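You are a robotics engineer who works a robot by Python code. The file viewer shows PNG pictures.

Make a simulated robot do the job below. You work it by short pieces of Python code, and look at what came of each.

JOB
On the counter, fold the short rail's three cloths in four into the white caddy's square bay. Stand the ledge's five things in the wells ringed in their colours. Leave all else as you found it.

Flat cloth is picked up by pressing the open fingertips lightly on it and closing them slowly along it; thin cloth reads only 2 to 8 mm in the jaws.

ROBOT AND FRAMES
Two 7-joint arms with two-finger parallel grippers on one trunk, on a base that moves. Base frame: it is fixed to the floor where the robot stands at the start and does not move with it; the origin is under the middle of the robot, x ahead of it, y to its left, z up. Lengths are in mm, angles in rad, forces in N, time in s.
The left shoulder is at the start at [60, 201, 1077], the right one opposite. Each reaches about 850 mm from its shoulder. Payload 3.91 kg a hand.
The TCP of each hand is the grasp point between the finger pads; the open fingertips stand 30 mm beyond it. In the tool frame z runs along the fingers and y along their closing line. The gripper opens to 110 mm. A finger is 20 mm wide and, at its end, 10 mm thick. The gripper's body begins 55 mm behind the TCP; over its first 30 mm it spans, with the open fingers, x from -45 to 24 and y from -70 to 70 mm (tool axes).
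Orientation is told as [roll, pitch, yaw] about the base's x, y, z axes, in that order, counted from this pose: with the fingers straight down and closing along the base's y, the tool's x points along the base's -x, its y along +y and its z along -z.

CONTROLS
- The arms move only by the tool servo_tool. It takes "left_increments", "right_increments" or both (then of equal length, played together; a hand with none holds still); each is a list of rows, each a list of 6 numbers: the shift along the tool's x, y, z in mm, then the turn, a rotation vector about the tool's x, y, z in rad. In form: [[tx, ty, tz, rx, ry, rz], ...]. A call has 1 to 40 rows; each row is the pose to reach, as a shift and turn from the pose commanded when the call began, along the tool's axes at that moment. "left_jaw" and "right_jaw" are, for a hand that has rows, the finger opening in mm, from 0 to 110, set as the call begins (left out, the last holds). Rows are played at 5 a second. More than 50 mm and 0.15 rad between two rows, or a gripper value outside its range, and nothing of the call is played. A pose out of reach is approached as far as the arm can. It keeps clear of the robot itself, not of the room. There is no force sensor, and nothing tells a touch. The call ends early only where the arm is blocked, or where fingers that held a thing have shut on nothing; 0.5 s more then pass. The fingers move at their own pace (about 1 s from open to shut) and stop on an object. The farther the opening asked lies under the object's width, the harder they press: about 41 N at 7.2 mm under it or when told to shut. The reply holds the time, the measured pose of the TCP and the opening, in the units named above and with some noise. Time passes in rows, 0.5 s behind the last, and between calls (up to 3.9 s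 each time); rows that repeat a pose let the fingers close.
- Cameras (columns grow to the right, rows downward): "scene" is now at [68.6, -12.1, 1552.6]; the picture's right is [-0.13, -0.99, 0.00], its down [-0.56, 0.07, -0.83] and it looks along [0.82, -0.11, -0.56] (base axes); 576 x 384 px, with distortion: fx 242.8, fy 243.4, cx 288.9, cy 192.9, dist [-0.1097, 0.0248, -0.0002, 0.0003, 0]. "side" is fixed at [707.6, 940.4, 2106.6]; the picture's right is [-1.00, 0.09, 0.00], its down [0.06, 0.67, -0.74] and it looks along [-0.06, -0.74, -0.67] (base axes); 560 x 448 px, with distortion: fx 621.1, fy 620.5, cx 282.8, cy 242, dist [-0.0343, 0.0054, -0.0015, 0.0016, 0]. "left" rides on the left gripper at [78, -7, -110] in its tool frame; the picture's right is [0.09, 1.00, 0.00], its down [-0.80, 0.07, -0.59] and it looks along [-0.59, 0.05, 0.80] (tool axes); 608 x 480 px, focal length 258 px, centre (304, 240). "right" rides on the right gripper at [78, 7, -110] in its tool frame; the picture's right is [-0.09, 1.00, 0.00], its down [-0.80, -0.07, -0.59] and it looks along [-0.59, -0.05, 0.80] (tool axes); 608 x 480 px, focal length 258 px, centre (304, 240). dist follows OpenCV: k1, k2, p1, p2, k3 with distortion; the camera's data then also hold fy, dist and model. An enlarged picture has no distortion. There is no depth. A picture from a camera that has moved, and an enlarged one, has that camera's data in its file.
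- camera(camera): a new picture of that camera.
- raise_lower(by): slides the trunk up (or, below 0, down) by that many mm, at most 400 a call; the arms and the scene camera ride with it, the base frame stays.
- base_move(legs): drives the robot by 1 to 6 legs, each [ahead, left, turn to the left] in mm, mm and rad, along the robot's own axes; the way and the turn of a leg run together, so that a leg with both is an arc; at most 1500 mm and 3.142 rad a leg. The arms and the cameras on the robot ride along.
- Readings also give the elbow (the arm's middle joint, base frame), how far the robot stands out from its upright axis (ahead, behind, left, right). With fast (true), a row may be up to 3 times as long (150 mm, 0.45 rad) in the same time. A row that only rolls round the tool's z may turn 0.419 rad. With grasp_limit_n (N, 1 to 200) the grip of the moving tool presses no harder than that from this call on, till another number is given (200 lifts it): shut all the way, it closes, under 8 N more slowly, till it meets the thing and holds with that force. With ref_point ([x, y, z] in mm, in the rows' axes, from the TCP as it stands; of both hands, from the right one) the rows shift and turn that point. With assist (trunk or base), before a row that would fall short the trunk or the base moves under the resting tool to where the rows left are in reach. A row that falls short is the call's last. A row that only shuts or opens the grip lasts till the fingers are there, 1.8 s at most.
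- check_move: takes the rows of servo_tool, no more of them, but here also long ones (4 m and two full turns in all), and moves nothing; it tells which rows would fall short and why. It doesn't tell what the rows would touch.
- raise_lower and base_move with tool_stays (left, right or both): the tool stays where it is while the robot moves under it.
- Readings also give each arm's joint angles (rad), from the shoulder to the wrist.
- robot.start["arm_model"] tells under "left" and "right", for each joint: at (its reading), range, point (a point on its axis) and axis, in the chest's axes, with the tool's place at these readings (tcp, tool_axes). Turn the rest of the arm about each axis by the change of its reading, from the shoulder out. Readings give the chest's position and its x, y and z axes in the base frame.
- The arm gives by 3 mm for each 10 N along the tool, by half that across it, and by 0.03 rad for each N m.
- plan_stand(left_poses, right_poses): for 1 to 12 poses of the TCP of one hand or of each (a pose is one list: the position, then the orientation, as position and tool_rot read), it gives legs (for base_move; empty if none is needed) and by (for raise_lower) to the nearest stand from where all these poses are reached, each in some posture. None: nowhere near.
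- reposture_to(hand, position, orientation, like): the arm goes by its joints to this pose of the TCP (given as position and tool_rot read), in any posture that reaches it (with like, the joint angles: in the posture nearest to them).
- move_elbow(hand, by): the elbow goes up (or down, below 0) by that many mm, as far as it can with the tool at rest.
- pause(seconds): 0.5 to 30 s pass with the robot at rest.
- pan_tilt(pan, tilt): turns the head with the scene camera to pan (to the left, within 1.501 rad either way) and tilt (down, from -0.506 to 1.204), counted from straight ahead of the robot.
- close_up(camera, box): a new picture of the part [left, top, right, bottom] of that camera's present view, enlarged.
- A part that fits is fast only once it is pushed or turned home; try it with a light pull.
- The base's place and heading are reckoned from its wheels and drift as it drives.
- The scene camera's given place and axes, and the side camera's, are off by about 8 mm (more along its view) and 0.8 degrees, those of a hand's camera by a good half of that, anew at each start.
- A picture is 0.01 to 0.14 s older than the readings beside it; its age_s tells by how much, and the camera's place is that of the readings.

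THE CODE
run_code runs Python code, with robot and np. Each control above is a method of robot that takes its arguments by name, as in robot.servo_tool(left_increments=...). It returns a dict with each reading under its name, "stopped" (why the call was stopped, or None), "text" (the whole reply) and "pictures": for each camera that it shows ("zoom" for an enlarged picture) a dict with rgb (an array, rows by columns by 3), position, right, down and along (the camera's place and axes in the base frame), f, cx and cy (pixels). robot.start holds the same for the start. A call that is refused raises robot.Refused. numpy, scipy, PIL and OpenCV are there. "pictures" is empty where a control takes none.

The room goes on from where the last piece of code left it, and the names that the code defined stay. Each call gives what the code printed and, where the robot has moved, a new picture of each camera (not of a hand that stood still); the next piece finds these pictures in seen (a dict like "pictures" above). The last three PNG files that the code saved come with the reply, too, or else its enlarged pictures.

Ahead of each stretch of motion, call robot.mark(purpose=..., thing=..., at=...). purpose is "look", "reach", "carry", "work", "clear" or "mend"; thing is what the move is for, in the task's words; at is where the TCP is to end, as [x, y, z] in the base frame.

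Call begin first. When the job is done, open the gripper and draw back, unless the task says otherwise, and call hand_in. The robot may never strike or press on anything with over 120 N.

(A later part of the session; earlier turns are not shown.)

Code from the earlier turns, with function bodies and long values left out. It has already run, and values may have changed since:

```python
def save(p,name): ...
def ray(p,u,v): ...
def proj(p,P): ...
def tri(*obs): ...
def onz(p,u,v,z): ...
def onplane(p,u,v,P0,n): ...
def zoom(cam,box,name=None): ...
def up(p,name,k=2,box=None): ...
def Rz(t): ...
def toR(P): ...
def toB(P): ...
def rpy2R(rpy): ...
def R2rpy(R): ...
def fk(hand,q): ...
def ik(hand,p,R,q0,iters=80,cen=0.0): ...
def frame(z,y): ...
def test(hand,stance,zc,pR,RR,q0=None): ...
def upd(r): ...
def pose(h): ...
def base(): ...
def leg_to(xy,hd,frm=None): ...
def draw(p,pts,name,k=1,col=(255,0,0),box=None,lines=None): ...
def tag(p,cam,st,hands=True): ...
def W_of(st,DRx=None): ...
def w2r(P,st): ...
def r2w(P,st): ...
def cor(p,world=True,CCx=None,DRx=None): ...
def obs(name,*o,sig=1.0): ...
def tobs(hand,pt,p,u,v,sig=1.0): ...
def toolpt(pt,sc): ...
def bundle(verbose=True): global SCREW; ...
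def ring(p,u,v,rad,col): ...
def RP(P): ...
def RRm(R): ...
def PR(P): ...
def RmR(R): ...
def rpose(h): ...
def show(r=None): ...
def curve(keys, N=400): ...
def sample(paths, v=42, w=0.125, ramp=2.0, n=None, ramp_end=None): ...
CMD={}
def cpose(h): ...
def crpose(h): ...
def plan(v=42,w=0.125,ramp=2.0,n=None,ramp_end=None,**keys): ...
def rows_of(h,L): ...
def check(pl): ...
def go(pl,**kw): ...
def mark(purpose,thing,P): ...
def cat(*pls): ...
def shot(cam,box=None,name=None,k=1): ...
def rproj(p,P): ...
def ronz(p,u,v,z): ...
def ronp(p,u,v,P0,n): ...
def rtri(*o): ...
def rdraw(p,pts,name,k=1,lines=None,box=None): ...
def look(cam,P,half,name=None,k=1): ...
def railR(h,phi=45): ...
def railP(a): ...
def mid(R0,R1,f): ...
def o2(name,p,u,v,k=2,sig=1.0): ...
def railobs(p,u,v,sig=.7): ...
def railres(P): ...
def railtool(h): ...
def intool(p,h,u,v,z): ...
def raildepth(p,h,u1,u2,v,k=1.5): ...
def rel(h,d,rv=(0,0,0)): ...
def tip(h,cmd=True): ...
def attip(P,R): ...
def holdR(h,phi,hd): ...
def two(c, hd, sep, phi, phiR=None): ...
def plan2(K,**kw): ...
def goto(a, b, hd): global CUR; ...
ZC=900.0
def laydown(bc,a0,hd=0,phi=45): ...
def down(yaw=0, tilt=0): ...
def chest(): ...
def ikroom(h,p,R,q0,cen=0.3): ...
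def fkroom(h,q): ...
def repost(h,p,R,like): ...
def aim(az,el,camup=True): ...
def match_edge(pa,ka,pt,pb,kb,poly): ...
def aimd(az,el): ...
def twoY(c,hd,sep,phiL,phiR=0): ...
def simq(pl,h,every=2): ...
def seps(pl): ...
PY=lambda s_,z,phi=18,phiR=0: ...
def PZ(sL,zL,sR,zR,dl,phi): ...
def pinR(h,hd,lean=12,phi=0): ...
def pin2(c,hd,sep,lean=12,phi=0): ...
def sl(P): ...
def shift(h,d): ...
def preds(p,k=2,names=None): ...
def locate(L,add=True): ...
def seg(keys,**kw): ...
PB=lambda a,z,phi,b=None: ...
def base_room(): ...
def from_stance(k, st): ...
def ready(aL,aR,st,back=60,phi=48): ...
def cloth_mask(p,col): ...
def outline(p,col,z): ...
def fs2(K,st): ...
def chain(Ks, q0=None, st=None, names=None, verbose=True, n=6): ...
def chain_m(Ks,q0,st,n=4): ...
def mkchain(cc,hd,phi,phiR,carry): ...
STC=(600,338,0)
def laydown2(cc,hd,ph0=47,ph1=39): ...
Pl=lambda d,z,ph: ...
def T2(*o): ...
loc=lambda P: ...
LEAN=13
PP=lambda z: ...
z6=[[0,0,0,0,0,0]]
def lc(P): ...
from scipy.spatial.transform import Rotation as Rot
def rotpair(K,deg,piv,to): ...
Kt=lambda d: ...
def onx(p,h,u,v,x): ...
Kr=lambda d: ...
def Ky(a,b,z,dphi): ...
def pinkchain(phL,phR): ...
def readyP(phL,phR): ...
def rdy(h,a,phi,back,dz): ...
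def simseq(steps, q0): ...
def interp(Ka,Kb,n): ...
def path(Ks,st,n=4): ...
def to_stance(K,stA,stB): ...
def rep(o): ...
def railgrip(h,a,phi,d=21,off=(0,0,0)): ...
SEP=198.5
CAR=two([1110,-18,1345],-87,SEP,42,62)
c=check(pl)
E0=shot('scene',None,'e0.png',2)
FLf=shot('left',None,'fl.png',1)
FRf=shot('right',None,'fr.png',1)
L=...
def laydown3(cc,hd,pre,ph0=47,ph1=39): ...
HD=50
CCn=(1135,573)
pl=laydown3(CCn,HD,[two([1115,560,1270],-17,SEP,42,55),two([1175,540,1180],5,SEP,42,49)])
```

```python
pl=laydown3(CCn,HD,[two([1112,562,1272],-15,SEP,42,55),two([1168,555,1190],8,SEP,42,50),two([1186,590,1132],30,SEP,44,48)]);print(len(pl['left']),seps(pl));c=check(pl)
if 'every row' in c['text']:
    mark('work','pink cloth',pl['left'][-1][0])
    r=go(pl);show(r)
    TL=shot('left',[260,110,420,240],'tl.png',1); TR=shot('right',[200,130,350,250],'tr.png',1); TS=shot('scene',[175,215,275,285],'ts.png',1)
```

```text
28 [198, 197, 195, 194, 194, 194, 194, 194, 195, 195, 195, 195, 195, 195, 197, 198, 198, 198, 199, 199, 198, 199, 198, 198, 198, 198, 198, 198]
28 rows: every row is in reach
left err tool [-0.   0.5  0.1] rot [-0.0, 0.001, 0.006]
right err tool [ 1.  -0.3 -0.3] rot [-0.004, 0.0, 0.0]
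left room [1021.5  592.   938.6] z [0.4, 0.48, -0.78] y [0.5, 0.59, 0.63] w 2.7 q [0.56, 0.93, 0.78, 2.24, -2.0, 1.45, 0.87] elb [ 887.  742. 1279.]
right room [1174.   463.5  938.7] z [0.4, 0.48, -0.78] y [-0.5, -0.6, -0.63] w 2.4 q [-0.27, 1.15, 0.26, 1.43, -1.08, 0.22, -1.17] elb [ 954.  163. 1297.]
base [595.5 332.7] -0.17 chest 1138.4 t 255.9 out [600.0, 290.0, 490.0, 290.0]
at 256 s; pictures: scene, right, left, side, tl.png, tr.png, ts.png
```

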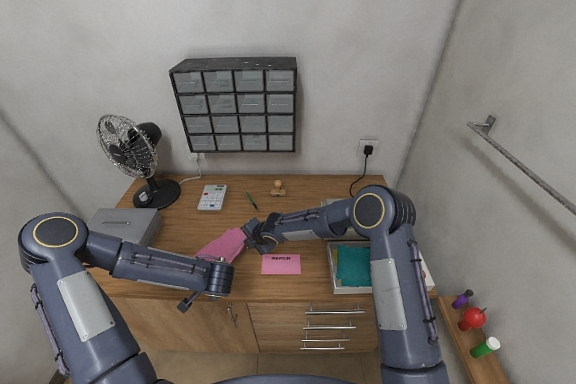

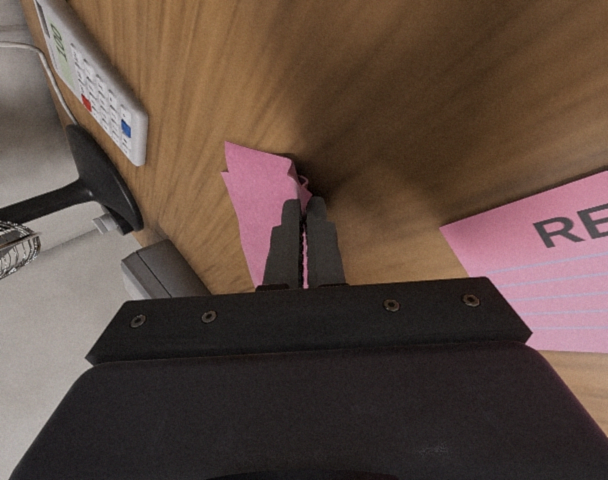

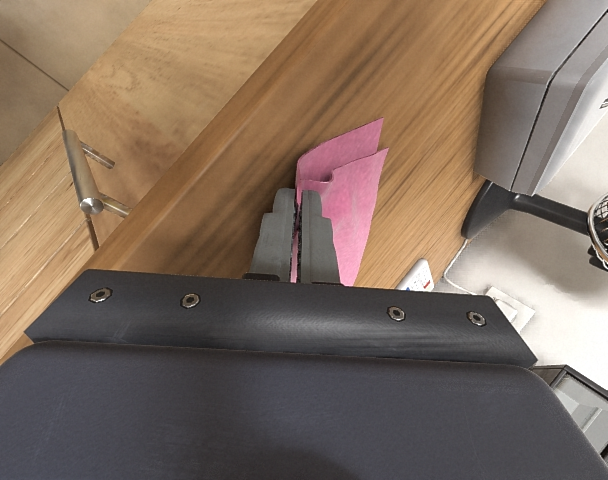

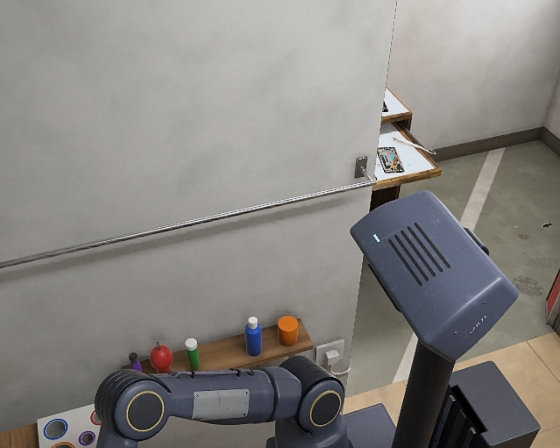

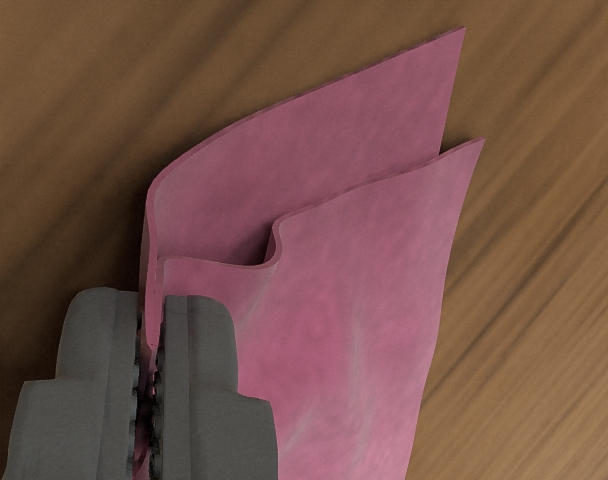

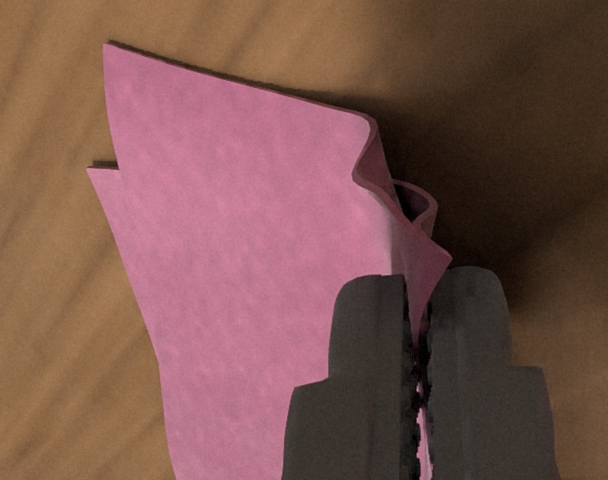

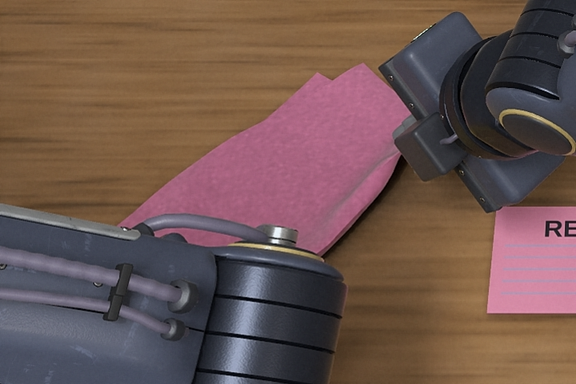

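```python
f=Rz(np.radians(HD))@np.array([1.,0,0]);cc=np.array([CCn[0],CCn[1],ZC]);c=cc-40*f
K0=(crpose('left'),crpose('right'))
hold={h:[crpose(h)]*2 for h in('left','right')}
K1_=tuple((p-45*R[:,2],R) for p,R in K0)
K=[K1_,two(c-22*f+[0,0,92],HD-8,190,33),pin2(cc-15*f+[0,0,112],HD-48,150,13,8),pin2(cc+[0,0,85],HD-90,105,13)]
pl=cat(hold,plan2(K,v=34,ramp=2))
c_=check(pl)
mark('clear','pink cloth',K[-1][0][0])
r=go(pl,left_jaw=17,right_jaw=17)
FLf=shot('left',None,'fl.png',2); FRf=shot('right',None,'fr.png',2); TS=shot('scene',[165,205,285,300],'ts.png',2)
```

```text
20 rows: every row is in reach
left err tool [-0.3  0.4  0. ] rot [0.002, 0.002, 0.002]
right err tool [-0.  -0.3 -0.4] rot [0.002, -0.002, -0.001]
at 261 s; pictures: scene, right, left, side, fl.png, fr.png, ts.png
```

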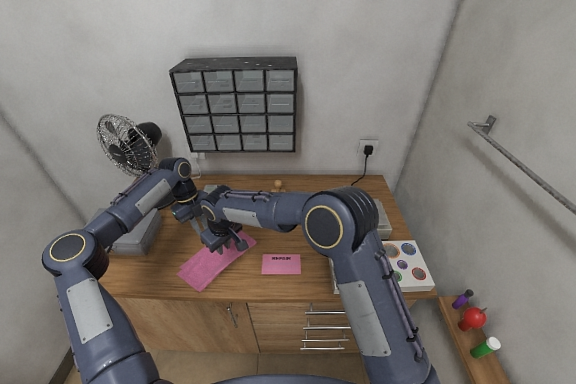

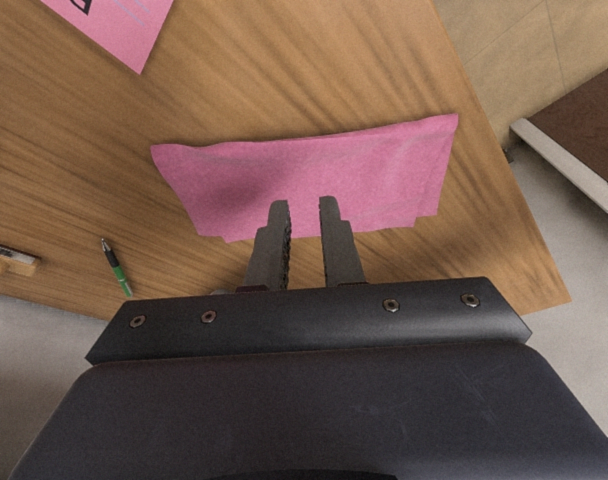

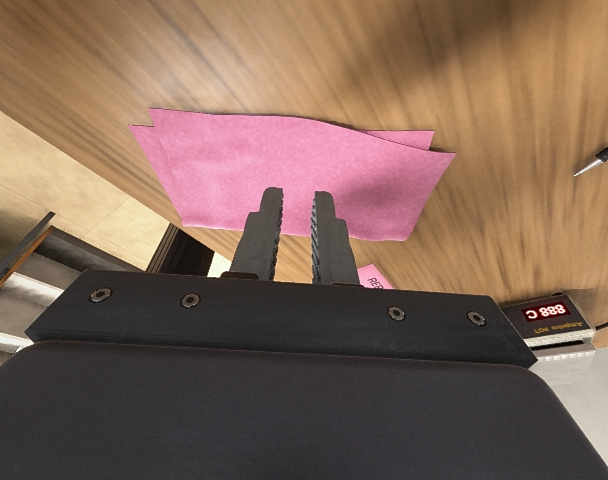

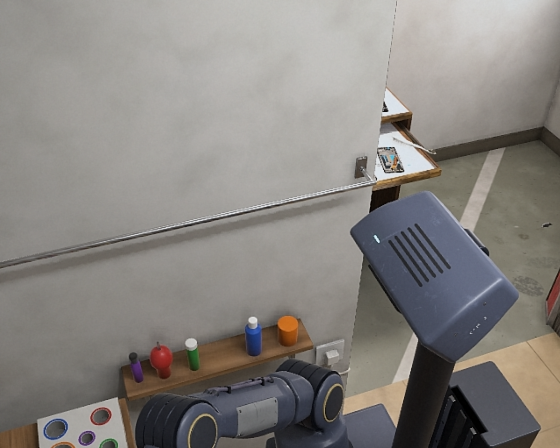

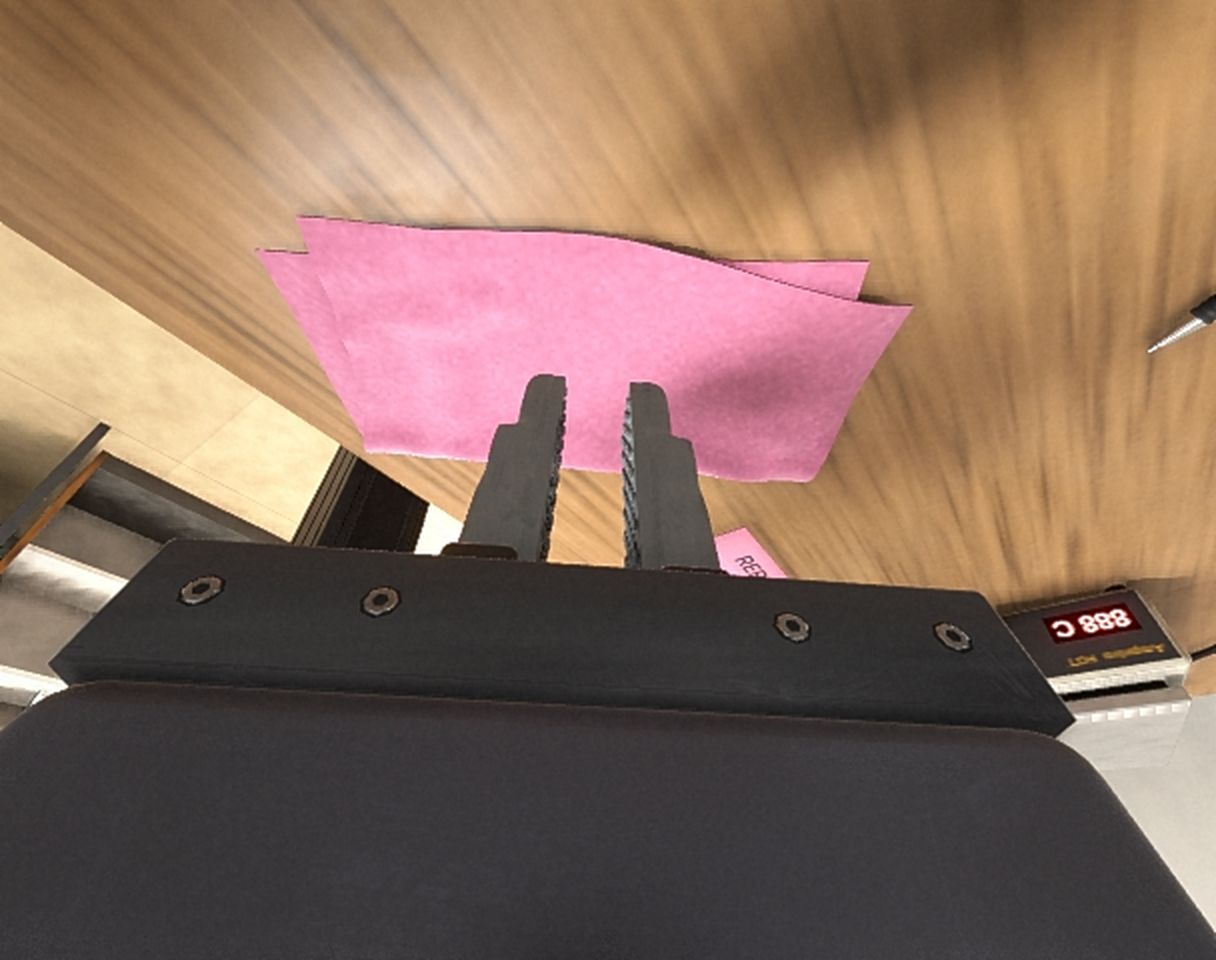

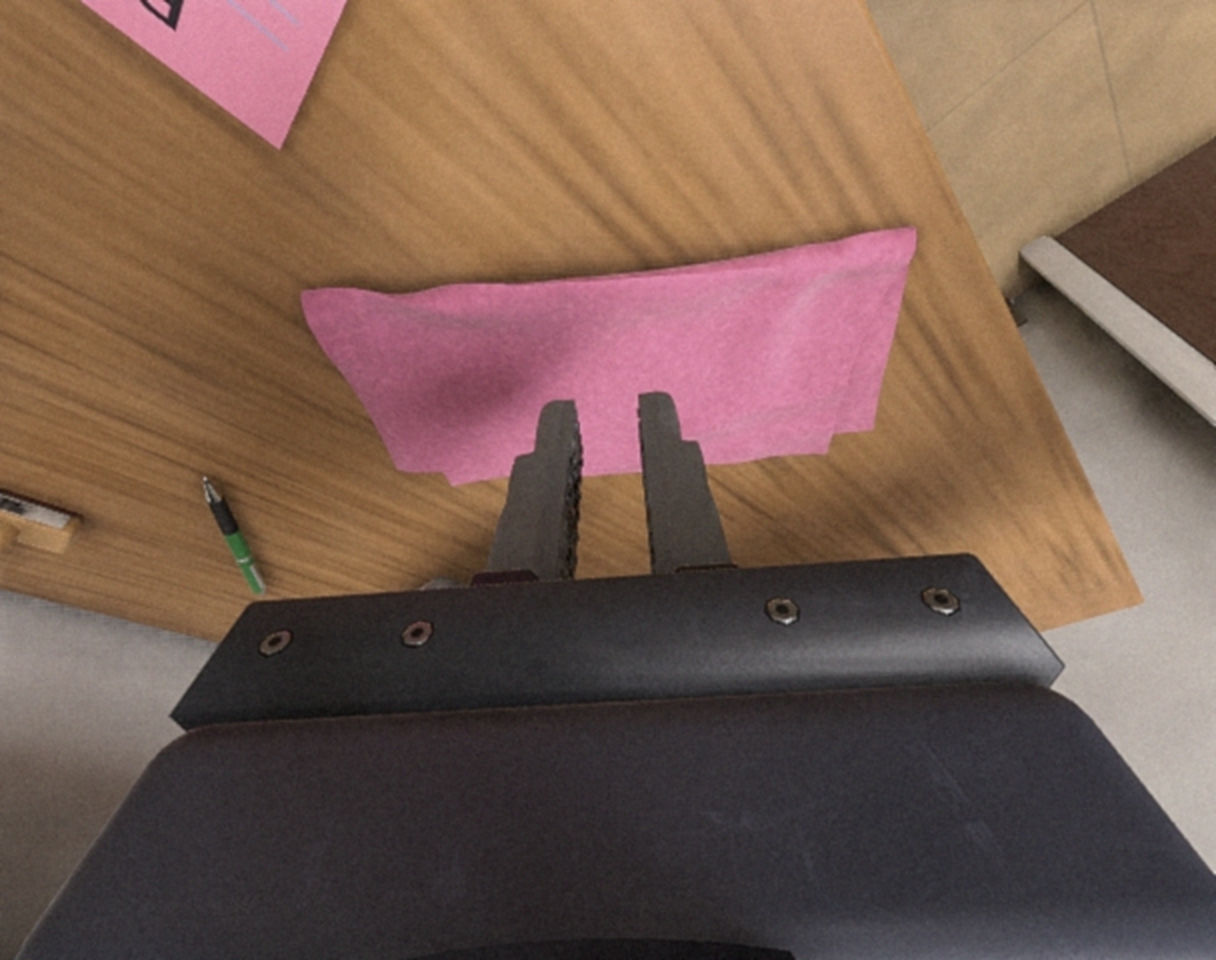

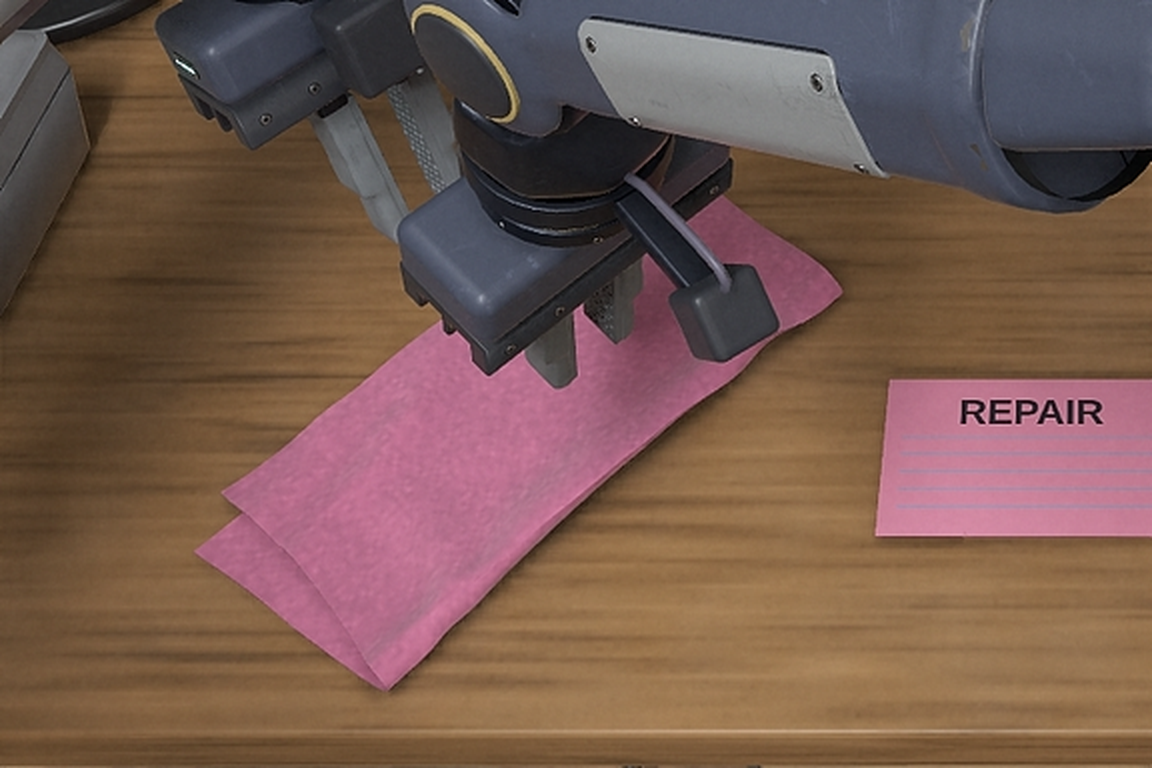

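```python
pts={'hemL_bot':T2((FLf,256,250),(FRf,873,429),(TS,194,551)),'hemL_top':T2((FLf,298,216),(FRf,828,453),(TS,222,492)),'hemR_bot':T2((FLf,868,262),(FRf,453,486)),'hemR_top':T2((FLf,913,306),(FRf,398,470)),
'foldL':T2((FLf,366,451),(FRf,916,230),(TS,387,690)),'foldR':T2((FLf,815,480),(FRf,302,294),(TS,843,293))}
l=Rz(np.radians(HD))@np.array([0,1.,0])
loc=lambda P:np.array([(P-cc)@l,(P-cc)@f,P[2]])
for k,v in pts.items(): print(k,loc(v[0]),v[1])
for u,v in((480,230),(540,231),(600,236),(660,247),(720,262)): print('hem top',loc(ronz(FLf,u/2,v/2,904)))
for u,v in((500,282),(560,279),(610,276),(660,271),(720,262)): print('fold',loc(ronz(FRf,u/2,v/2,905)))
TL=shot('left',[220,90,400,180],'tl.png',2)
```

```text
hemL_bot [137.3  46.  901. ] [0.3, 0.7, 0.6]
hemL_top [115.7  61.2 901.9] [0.4, 0.2, 0.3]
hemR_bot [-101.8   64.6  901.9] [0.5, 0.5]
hemR_top [-128.9   48.   901.1] [0.4, 0.4]
foldL [121.4 -64.4 903.5] [1.8, 1.7, 1.2]
foldR [-127.2  -61.5  900.9] [3.3, 1.4, 2.2]
hem top [ 47.3  63.4 904. ]
hem top [ 25.   65.2 904. ]
hem top [  2.6  65.5 904. ]
hem top [-20.3  63.6 904. ]
hem top [-44.1  60.1 904. ]
fold [-42.3 -59.9 905. ]
fold [-18.1 -58.7 905. ]
fold [  2.  -57.9 905. ]
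fold [ 22. -58. 905.]
fold [ 45.6 -59.3 905. ]
at 261 s; pictures: tl.png
```

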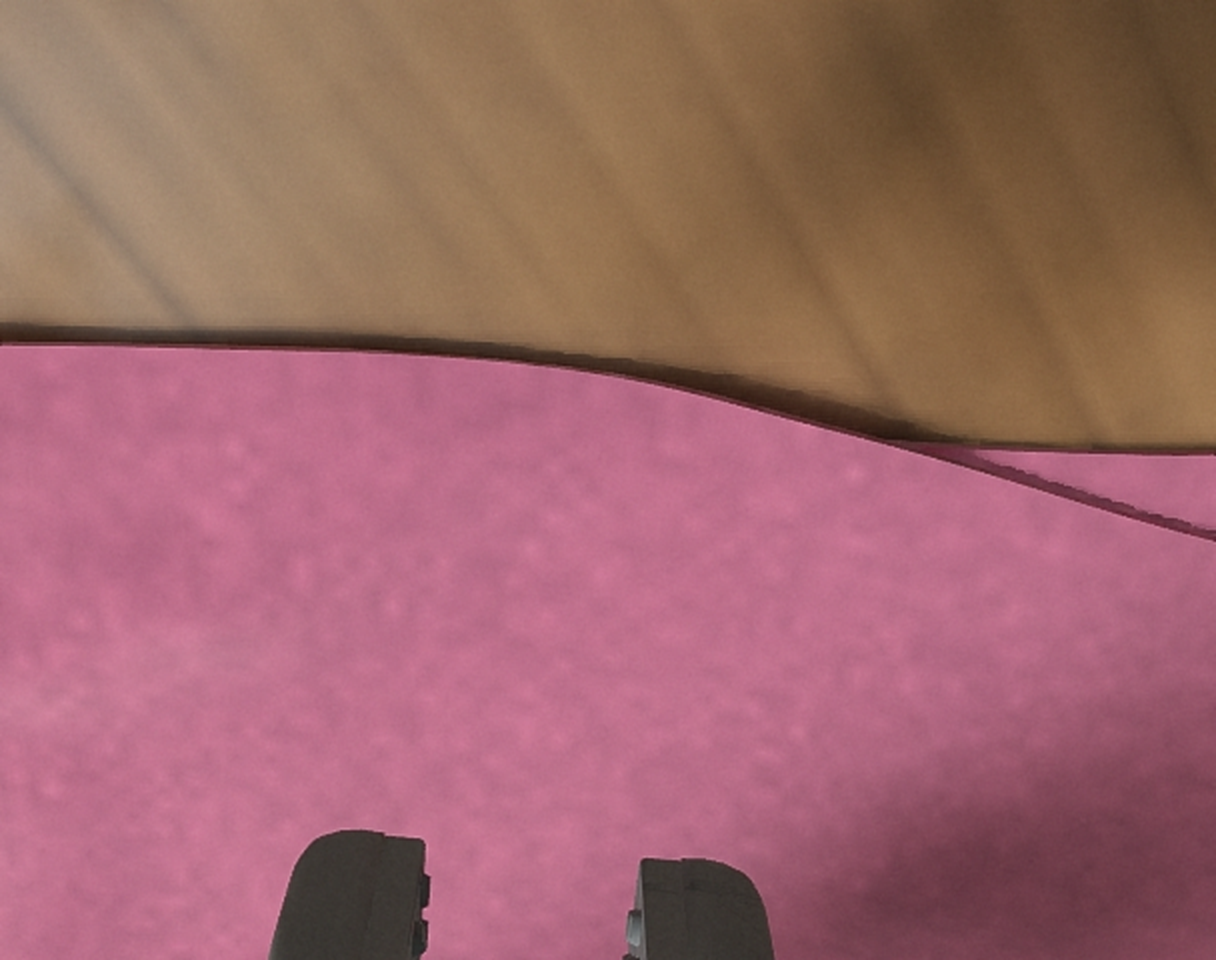

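```python
pc=cc+3.5*l-1.5*f;pc[2]=0;SP=80;HP=-37.5
def PP(z):
    a,b=pin2(pc+[0,0,z],HP,SP,LEAN);return (a[0]+1.3*l,a[1]),(b[0]-1.3*l,b[1])
Kp=PP(901.8);Kp=((Kp[0][0]+[0,0,0.7],Kp[0][1]),Kp[1])
pl=plan2([PP(935),PP(912),Kp],v=22,ramp=1.5,ramp_end=3.5)
mark('reach','pink cloth',Kp[0][0])
r=go(pl,left_jaw=42,right_jaw=42)
print(tip('left',False),tip('right',False))
TL=shot('left',[200,110,400,270],'tl.png',1); TR=shot('right',[200,110,400,270],'tr.png',1)
```

```text
left err tool [-0.1  0.3 -2.1] rot [-0.002, 0.004, 0.002]
right err tool [-1.  -0.7 -1.9] rot [0.005, -0.003, 0.002]
[1155.3  606.9  904.5] [1109.   541.5  903.9]
at 263 s; pictures: scene, right, left, side, tl.png, tr.png
```

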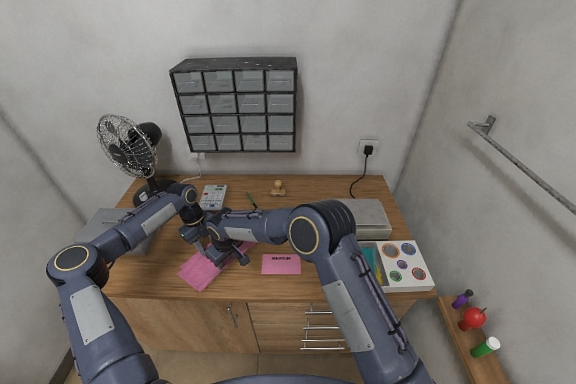

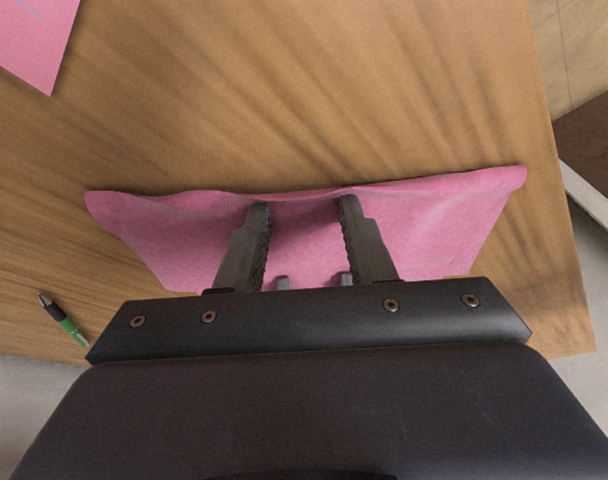

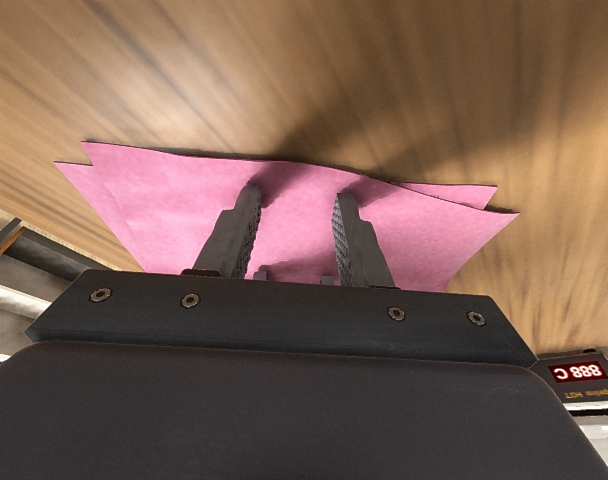

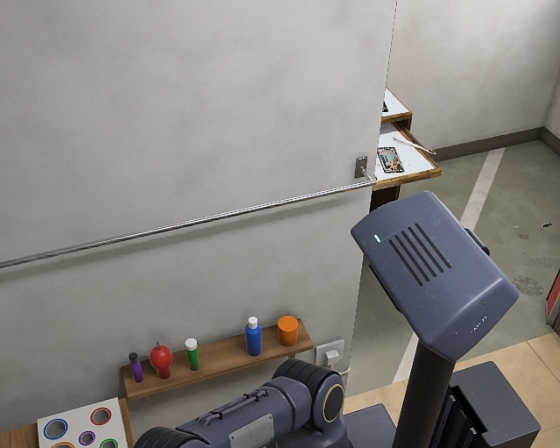

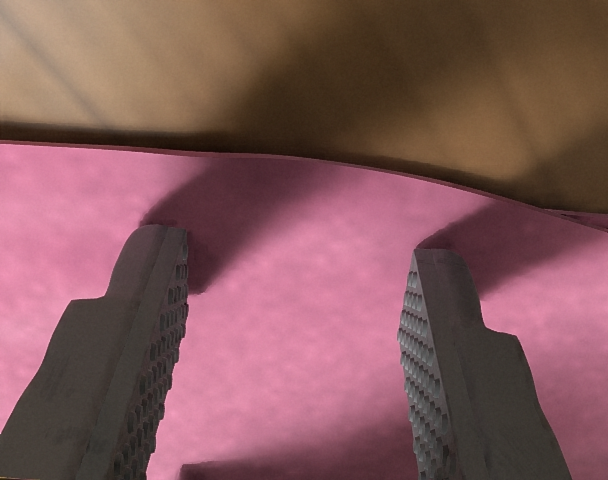

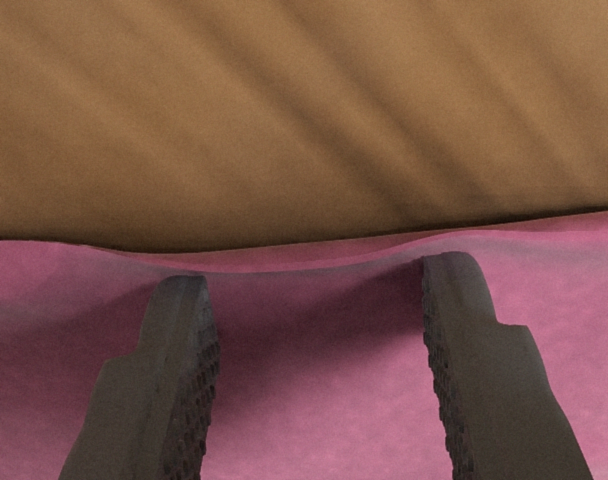

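```python
mark('work','pink cloth',Kp[0][0])
r=upd(robot.servo_tool(left_increments=z6*8,right_increments=z6*8,left_jaw=0,right_jaw=0,grasp_limit_n=28));show(r)
TL=shot('left',[240,130,360,240],'tl.png',1); TR=shot('right',[240,130,360,240],'tr.png',1)
```

```text
left room [1159.3  611.8  933.8] z [-0.14, -0.18, -0.97] y [0.79, -0.61, 0.0] w 3.3 q [0.71, 1.23, 1.14, 1.19, -1.19, 1.51, -1.84] elb [ 901.  771. 1172.]
right room [1105.1  537.1  933.3] z [0.14, 0.18, -0.97] y [-0.79, 0.61, 0.0] w 3.3 q [-0.61, 1.28, 0.14, 1.1, -0.49, 0.81, 0.07] elb [ 922.  277. 1292.]
base [595.5 332.7] -0.17 chest 1138.1 t 265.8 out [640.0, 290.0, 510.0, 300.0]
at 266 s; pictures: scene, right, left, side, tl.png, tr.png
```

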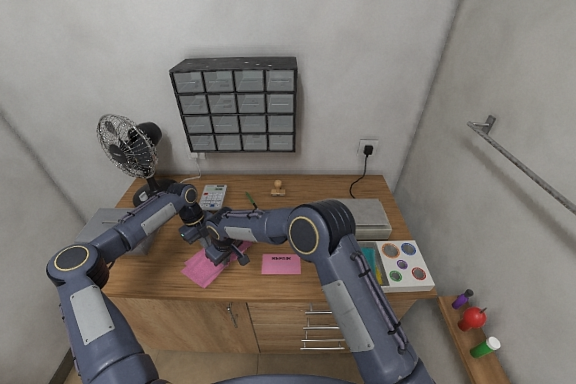

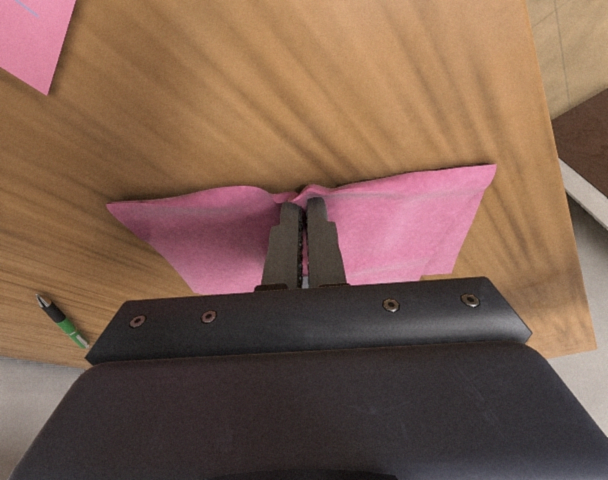

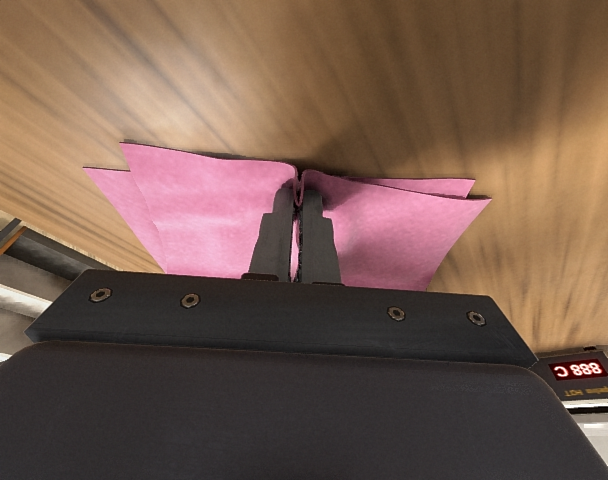

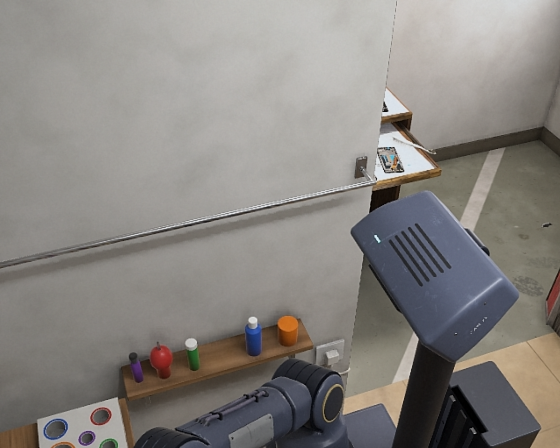

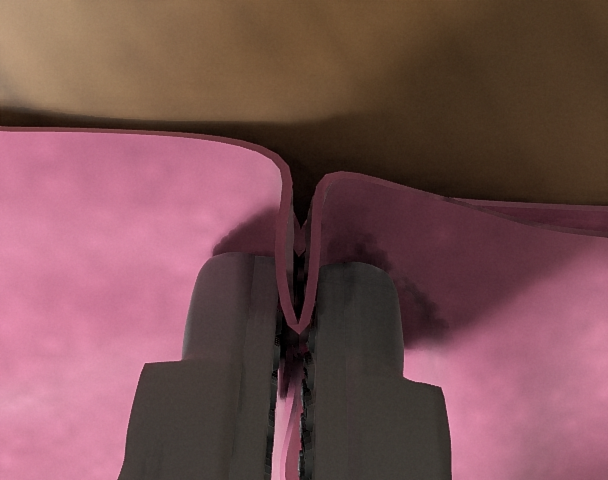

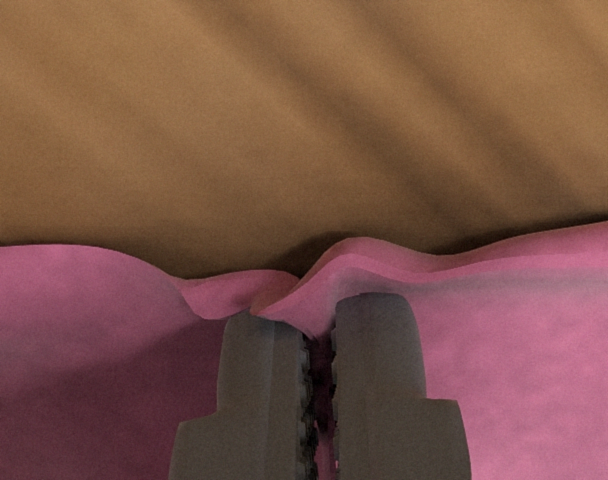

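```python
print([onx(TL,'left',302,255,x).tolist() for x in(14,17,20)],[onx(TL,'left',298,333,x).tolist() for x in(23,26)])
CMD.clear()
def PQ(d,z,dh):
    Rr=Rz(np.radians(dh));c0=pc+[0,0,z]
    return tuple((c0+np.array(d)+Rr@(p-c0),Rr@R) for p,R in PP(z))
pl=plan2([PP(925),PP(985),PQ([-8,-12,0],1050,6)],v=22,ramp=3,ramp_end=2)
mark('work','pink cloth',pl['left'][-1][0])
r=go(pl);show(r)
TL=shot('left',[240,70,380,230],'tl.png',2); TR=shot('right',[220,70,400,230],'tr.png',2); TS=shot('scene',[175,205,255,280],'ts.png',2)
```

```text
[[14.0, -0.0, 22.1], [17.0, -0.2, 15.7], [20.0, -0.3, 9.4]] [[23.0, -0.4, -13.2], [26.0, -0.5, -18.6]]
left err tool [-0.2  0.5  2.6] rot [0.009, -0.0, -0.002]
right err tool [0.8 0.2 1.2] rot [0.002, -0.0, -0.005]
left room [1146.7  601.8 1076.7] z [-0.12, -0.19, -0.97] y [0.85, -0.52, -0.01] w 3.3 q [0.66, 1.01, 1.25, 1.18, -1.03, 1.7, -1.68] elb [ 884.  763. 1248.]
right room [1099.6  521.2 1077.9] z [0.12, 0.19, -0.97] y [-0.85, 0.52, -0.0] w 3.0 q [-0.61, 1.05, 0.25, 1.08, -0.47, 1.09, -0.08] elb [ 897.  234. 1356.]
base [595.5 332.7] -0.17 chest 1139.2 t 268.2 out [630.0, 290.0, 500.0, 300.0]
at 270 s; pictures: scene, right, left, side, tl.png, tr.png, ts.png
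```

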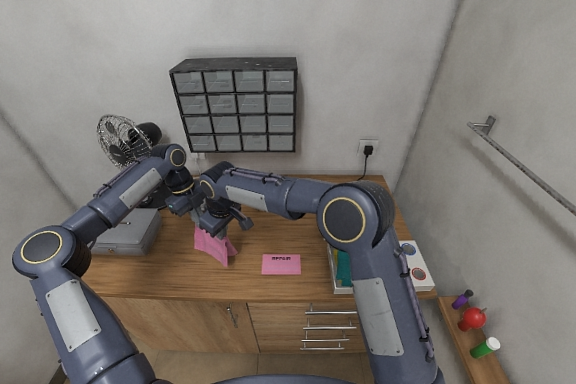

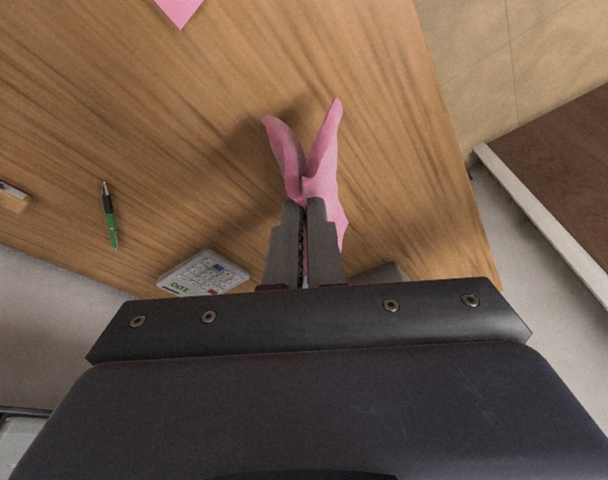

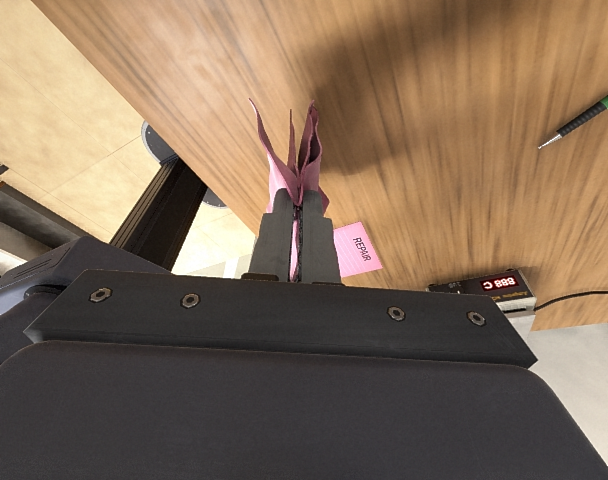

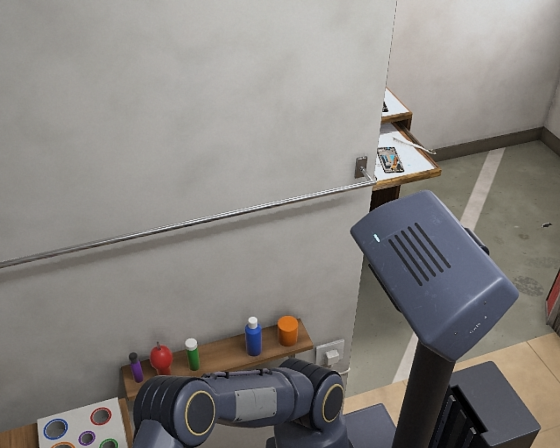

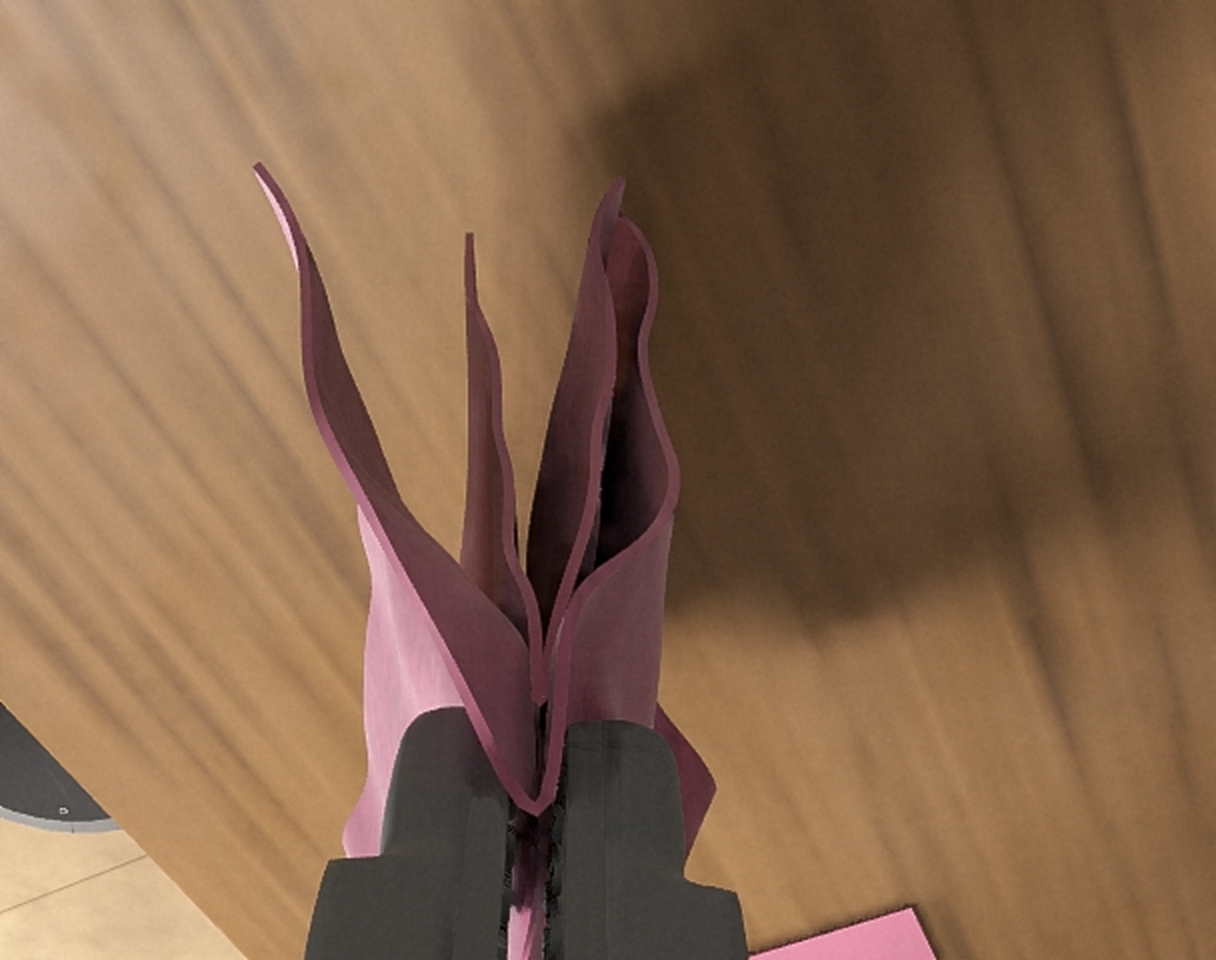

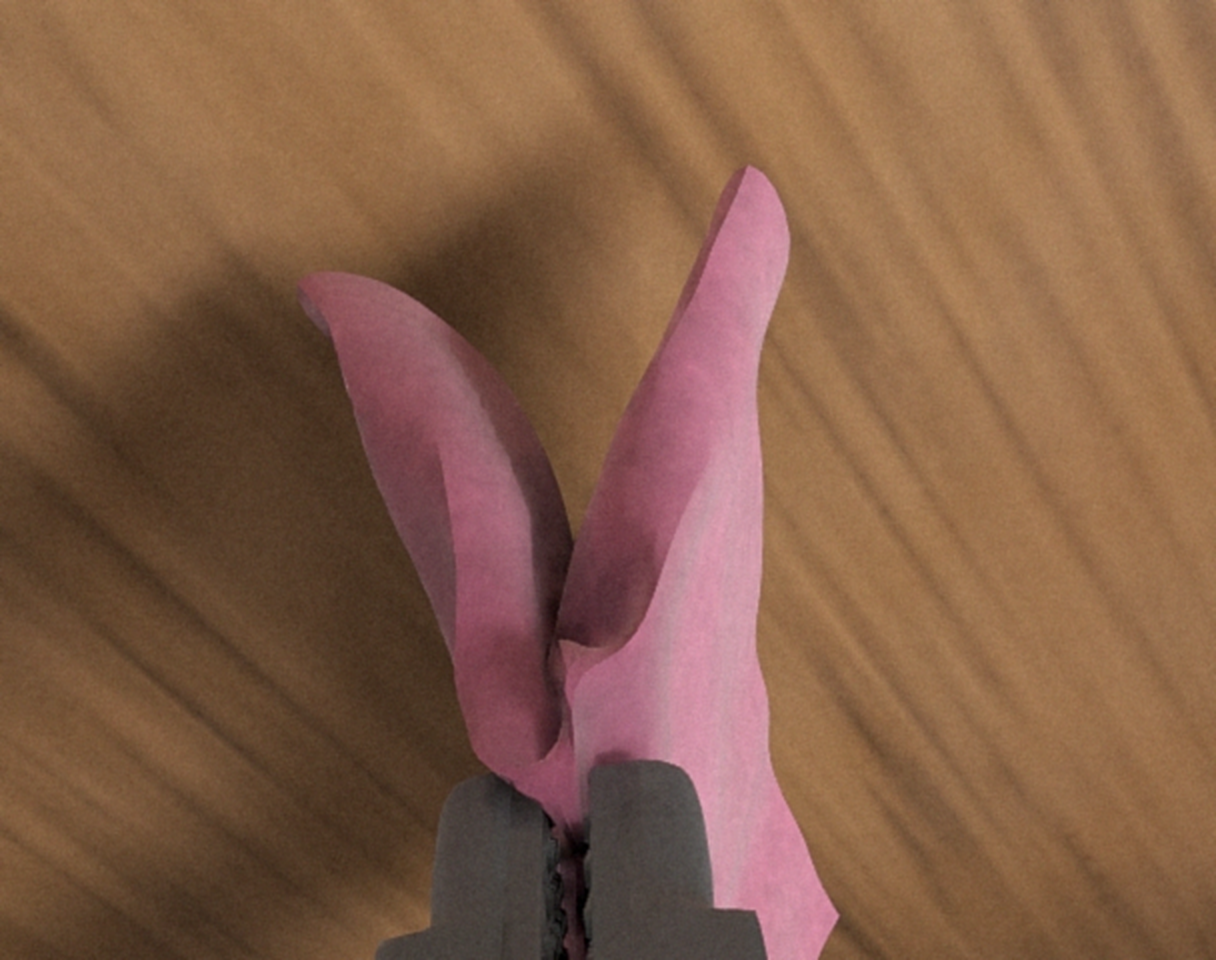

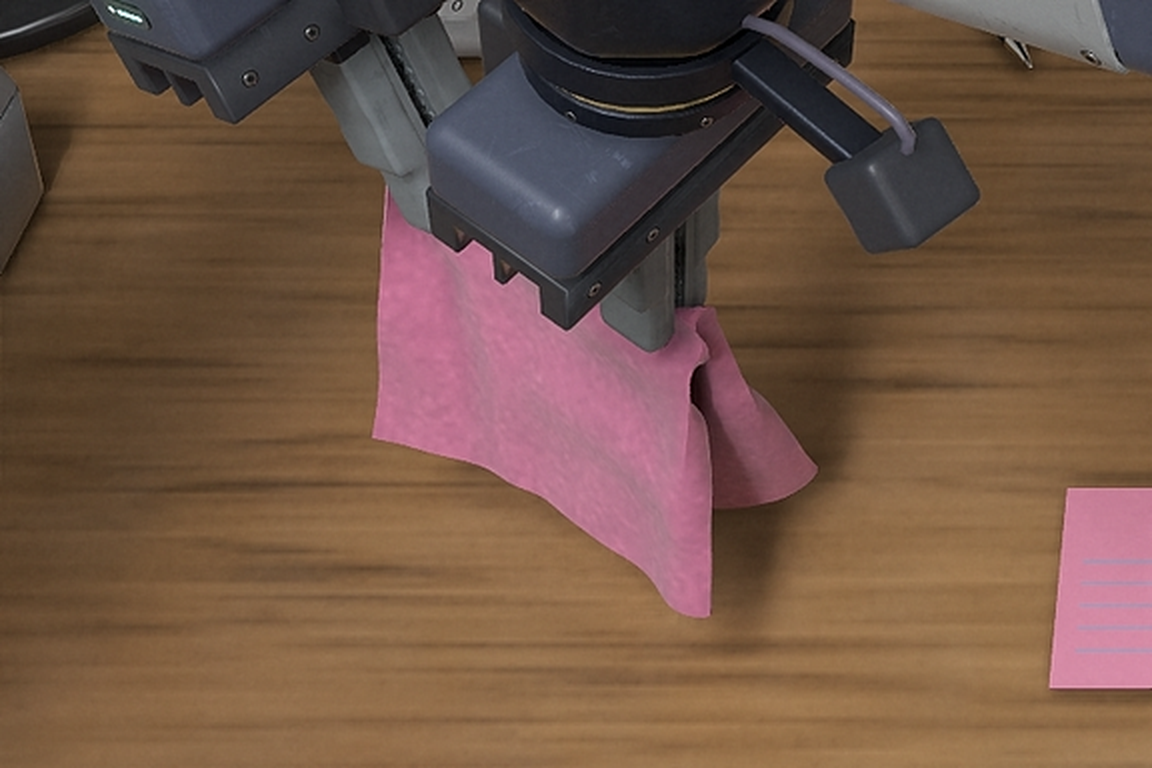

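```python
Kh=PP(1000);c0=pc+[0,0,1000]
def KX(c,hd,tilt=0):
    Rr=Rz(np.radians(hd))@Rot.from_rotvec([0,np.radians(tilt),0]).as_matrix()@Rz(np.radians(-HP))
    return tuple((np.array(c,float)+Rr@(p-c0),Rr@R) for p,R in Kh)
K=[KX([1080,470,1085],-20),KX([1000,285,1090],-4,2),KX([968,106,1072],0,4)]
pl=plan2(K,v=30,ramp=3,ramp_end=5);simq(pl,'right',5);c_=check(pl)
mark('carry','pink cloth',K[-1][0][0])
r=go(pl);show(r)
TL=shot('left',[220,70,380,230],'tl.png',2); TR=shot('right',[220,70,400,230],'tr.png',2); TS=look('scene',[970,110,1010],80,'ts.png',2)
```

```text
right ([-0.6, 1.0, 0.3, 1.1, -0.5, 1.1, -0.1], [899.0, 232.0, 1357.0], 0)
right ([-0.4, 0.7, 0.4, 1.5, -0.4, 1.0, -0.4], [864.0, 125.0, 1408.0], 0)
right ([-0.0, 0.4, 0.4, 1.8, -0.3, 1.0, -0.8], [794.0, 35.0, 1433.0], 0)
right ([0.3, 0.2, 0.4, 1.9, -0.2, 1.1, -1.4], [724.0, 2.0, 1443.0], 0)
right ([0.5, 0.2, 0.3, 1.9, -0.2, 1.2, -1.6], [709.0, -2.0, 1444.0], 0)
21 rows: every row is in reach
left err tool [-3.   2.5  4.4] rot [-0.0, -0.003, -0.002]
right err tool [ 4.5 -0.6  1.1] rot [-0.003, -0.004, 0.003]
left room [ 971.   148.9 1097.5] z [-0.07, -0.23, -0.97] y [1.0, 0.0, -0.07] w 3.3 q [-0.29, 1.12, 1.05, 1.4, -0.94, 1.32, -0.11] elb [ 949.  507. 1307.]
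right room [ 971.8   55.  1098.9] z [-0.07, 0.23, -0.97] y [-1.0, 0.0, 0.07] w 3.0 q [0.44, 0.17, 0.29, 1.88, -0.19, 1.16, -1.63] elb [ 707.   -3. 1443.]
base [595.5 332.7] -0.17 chest 1137.6 t 274.3 out [440.0, 290.0, 290.0, 410.0]
at 275 s; pictures: scene, right, left, side, tl.png, tr.png, ts.png
```

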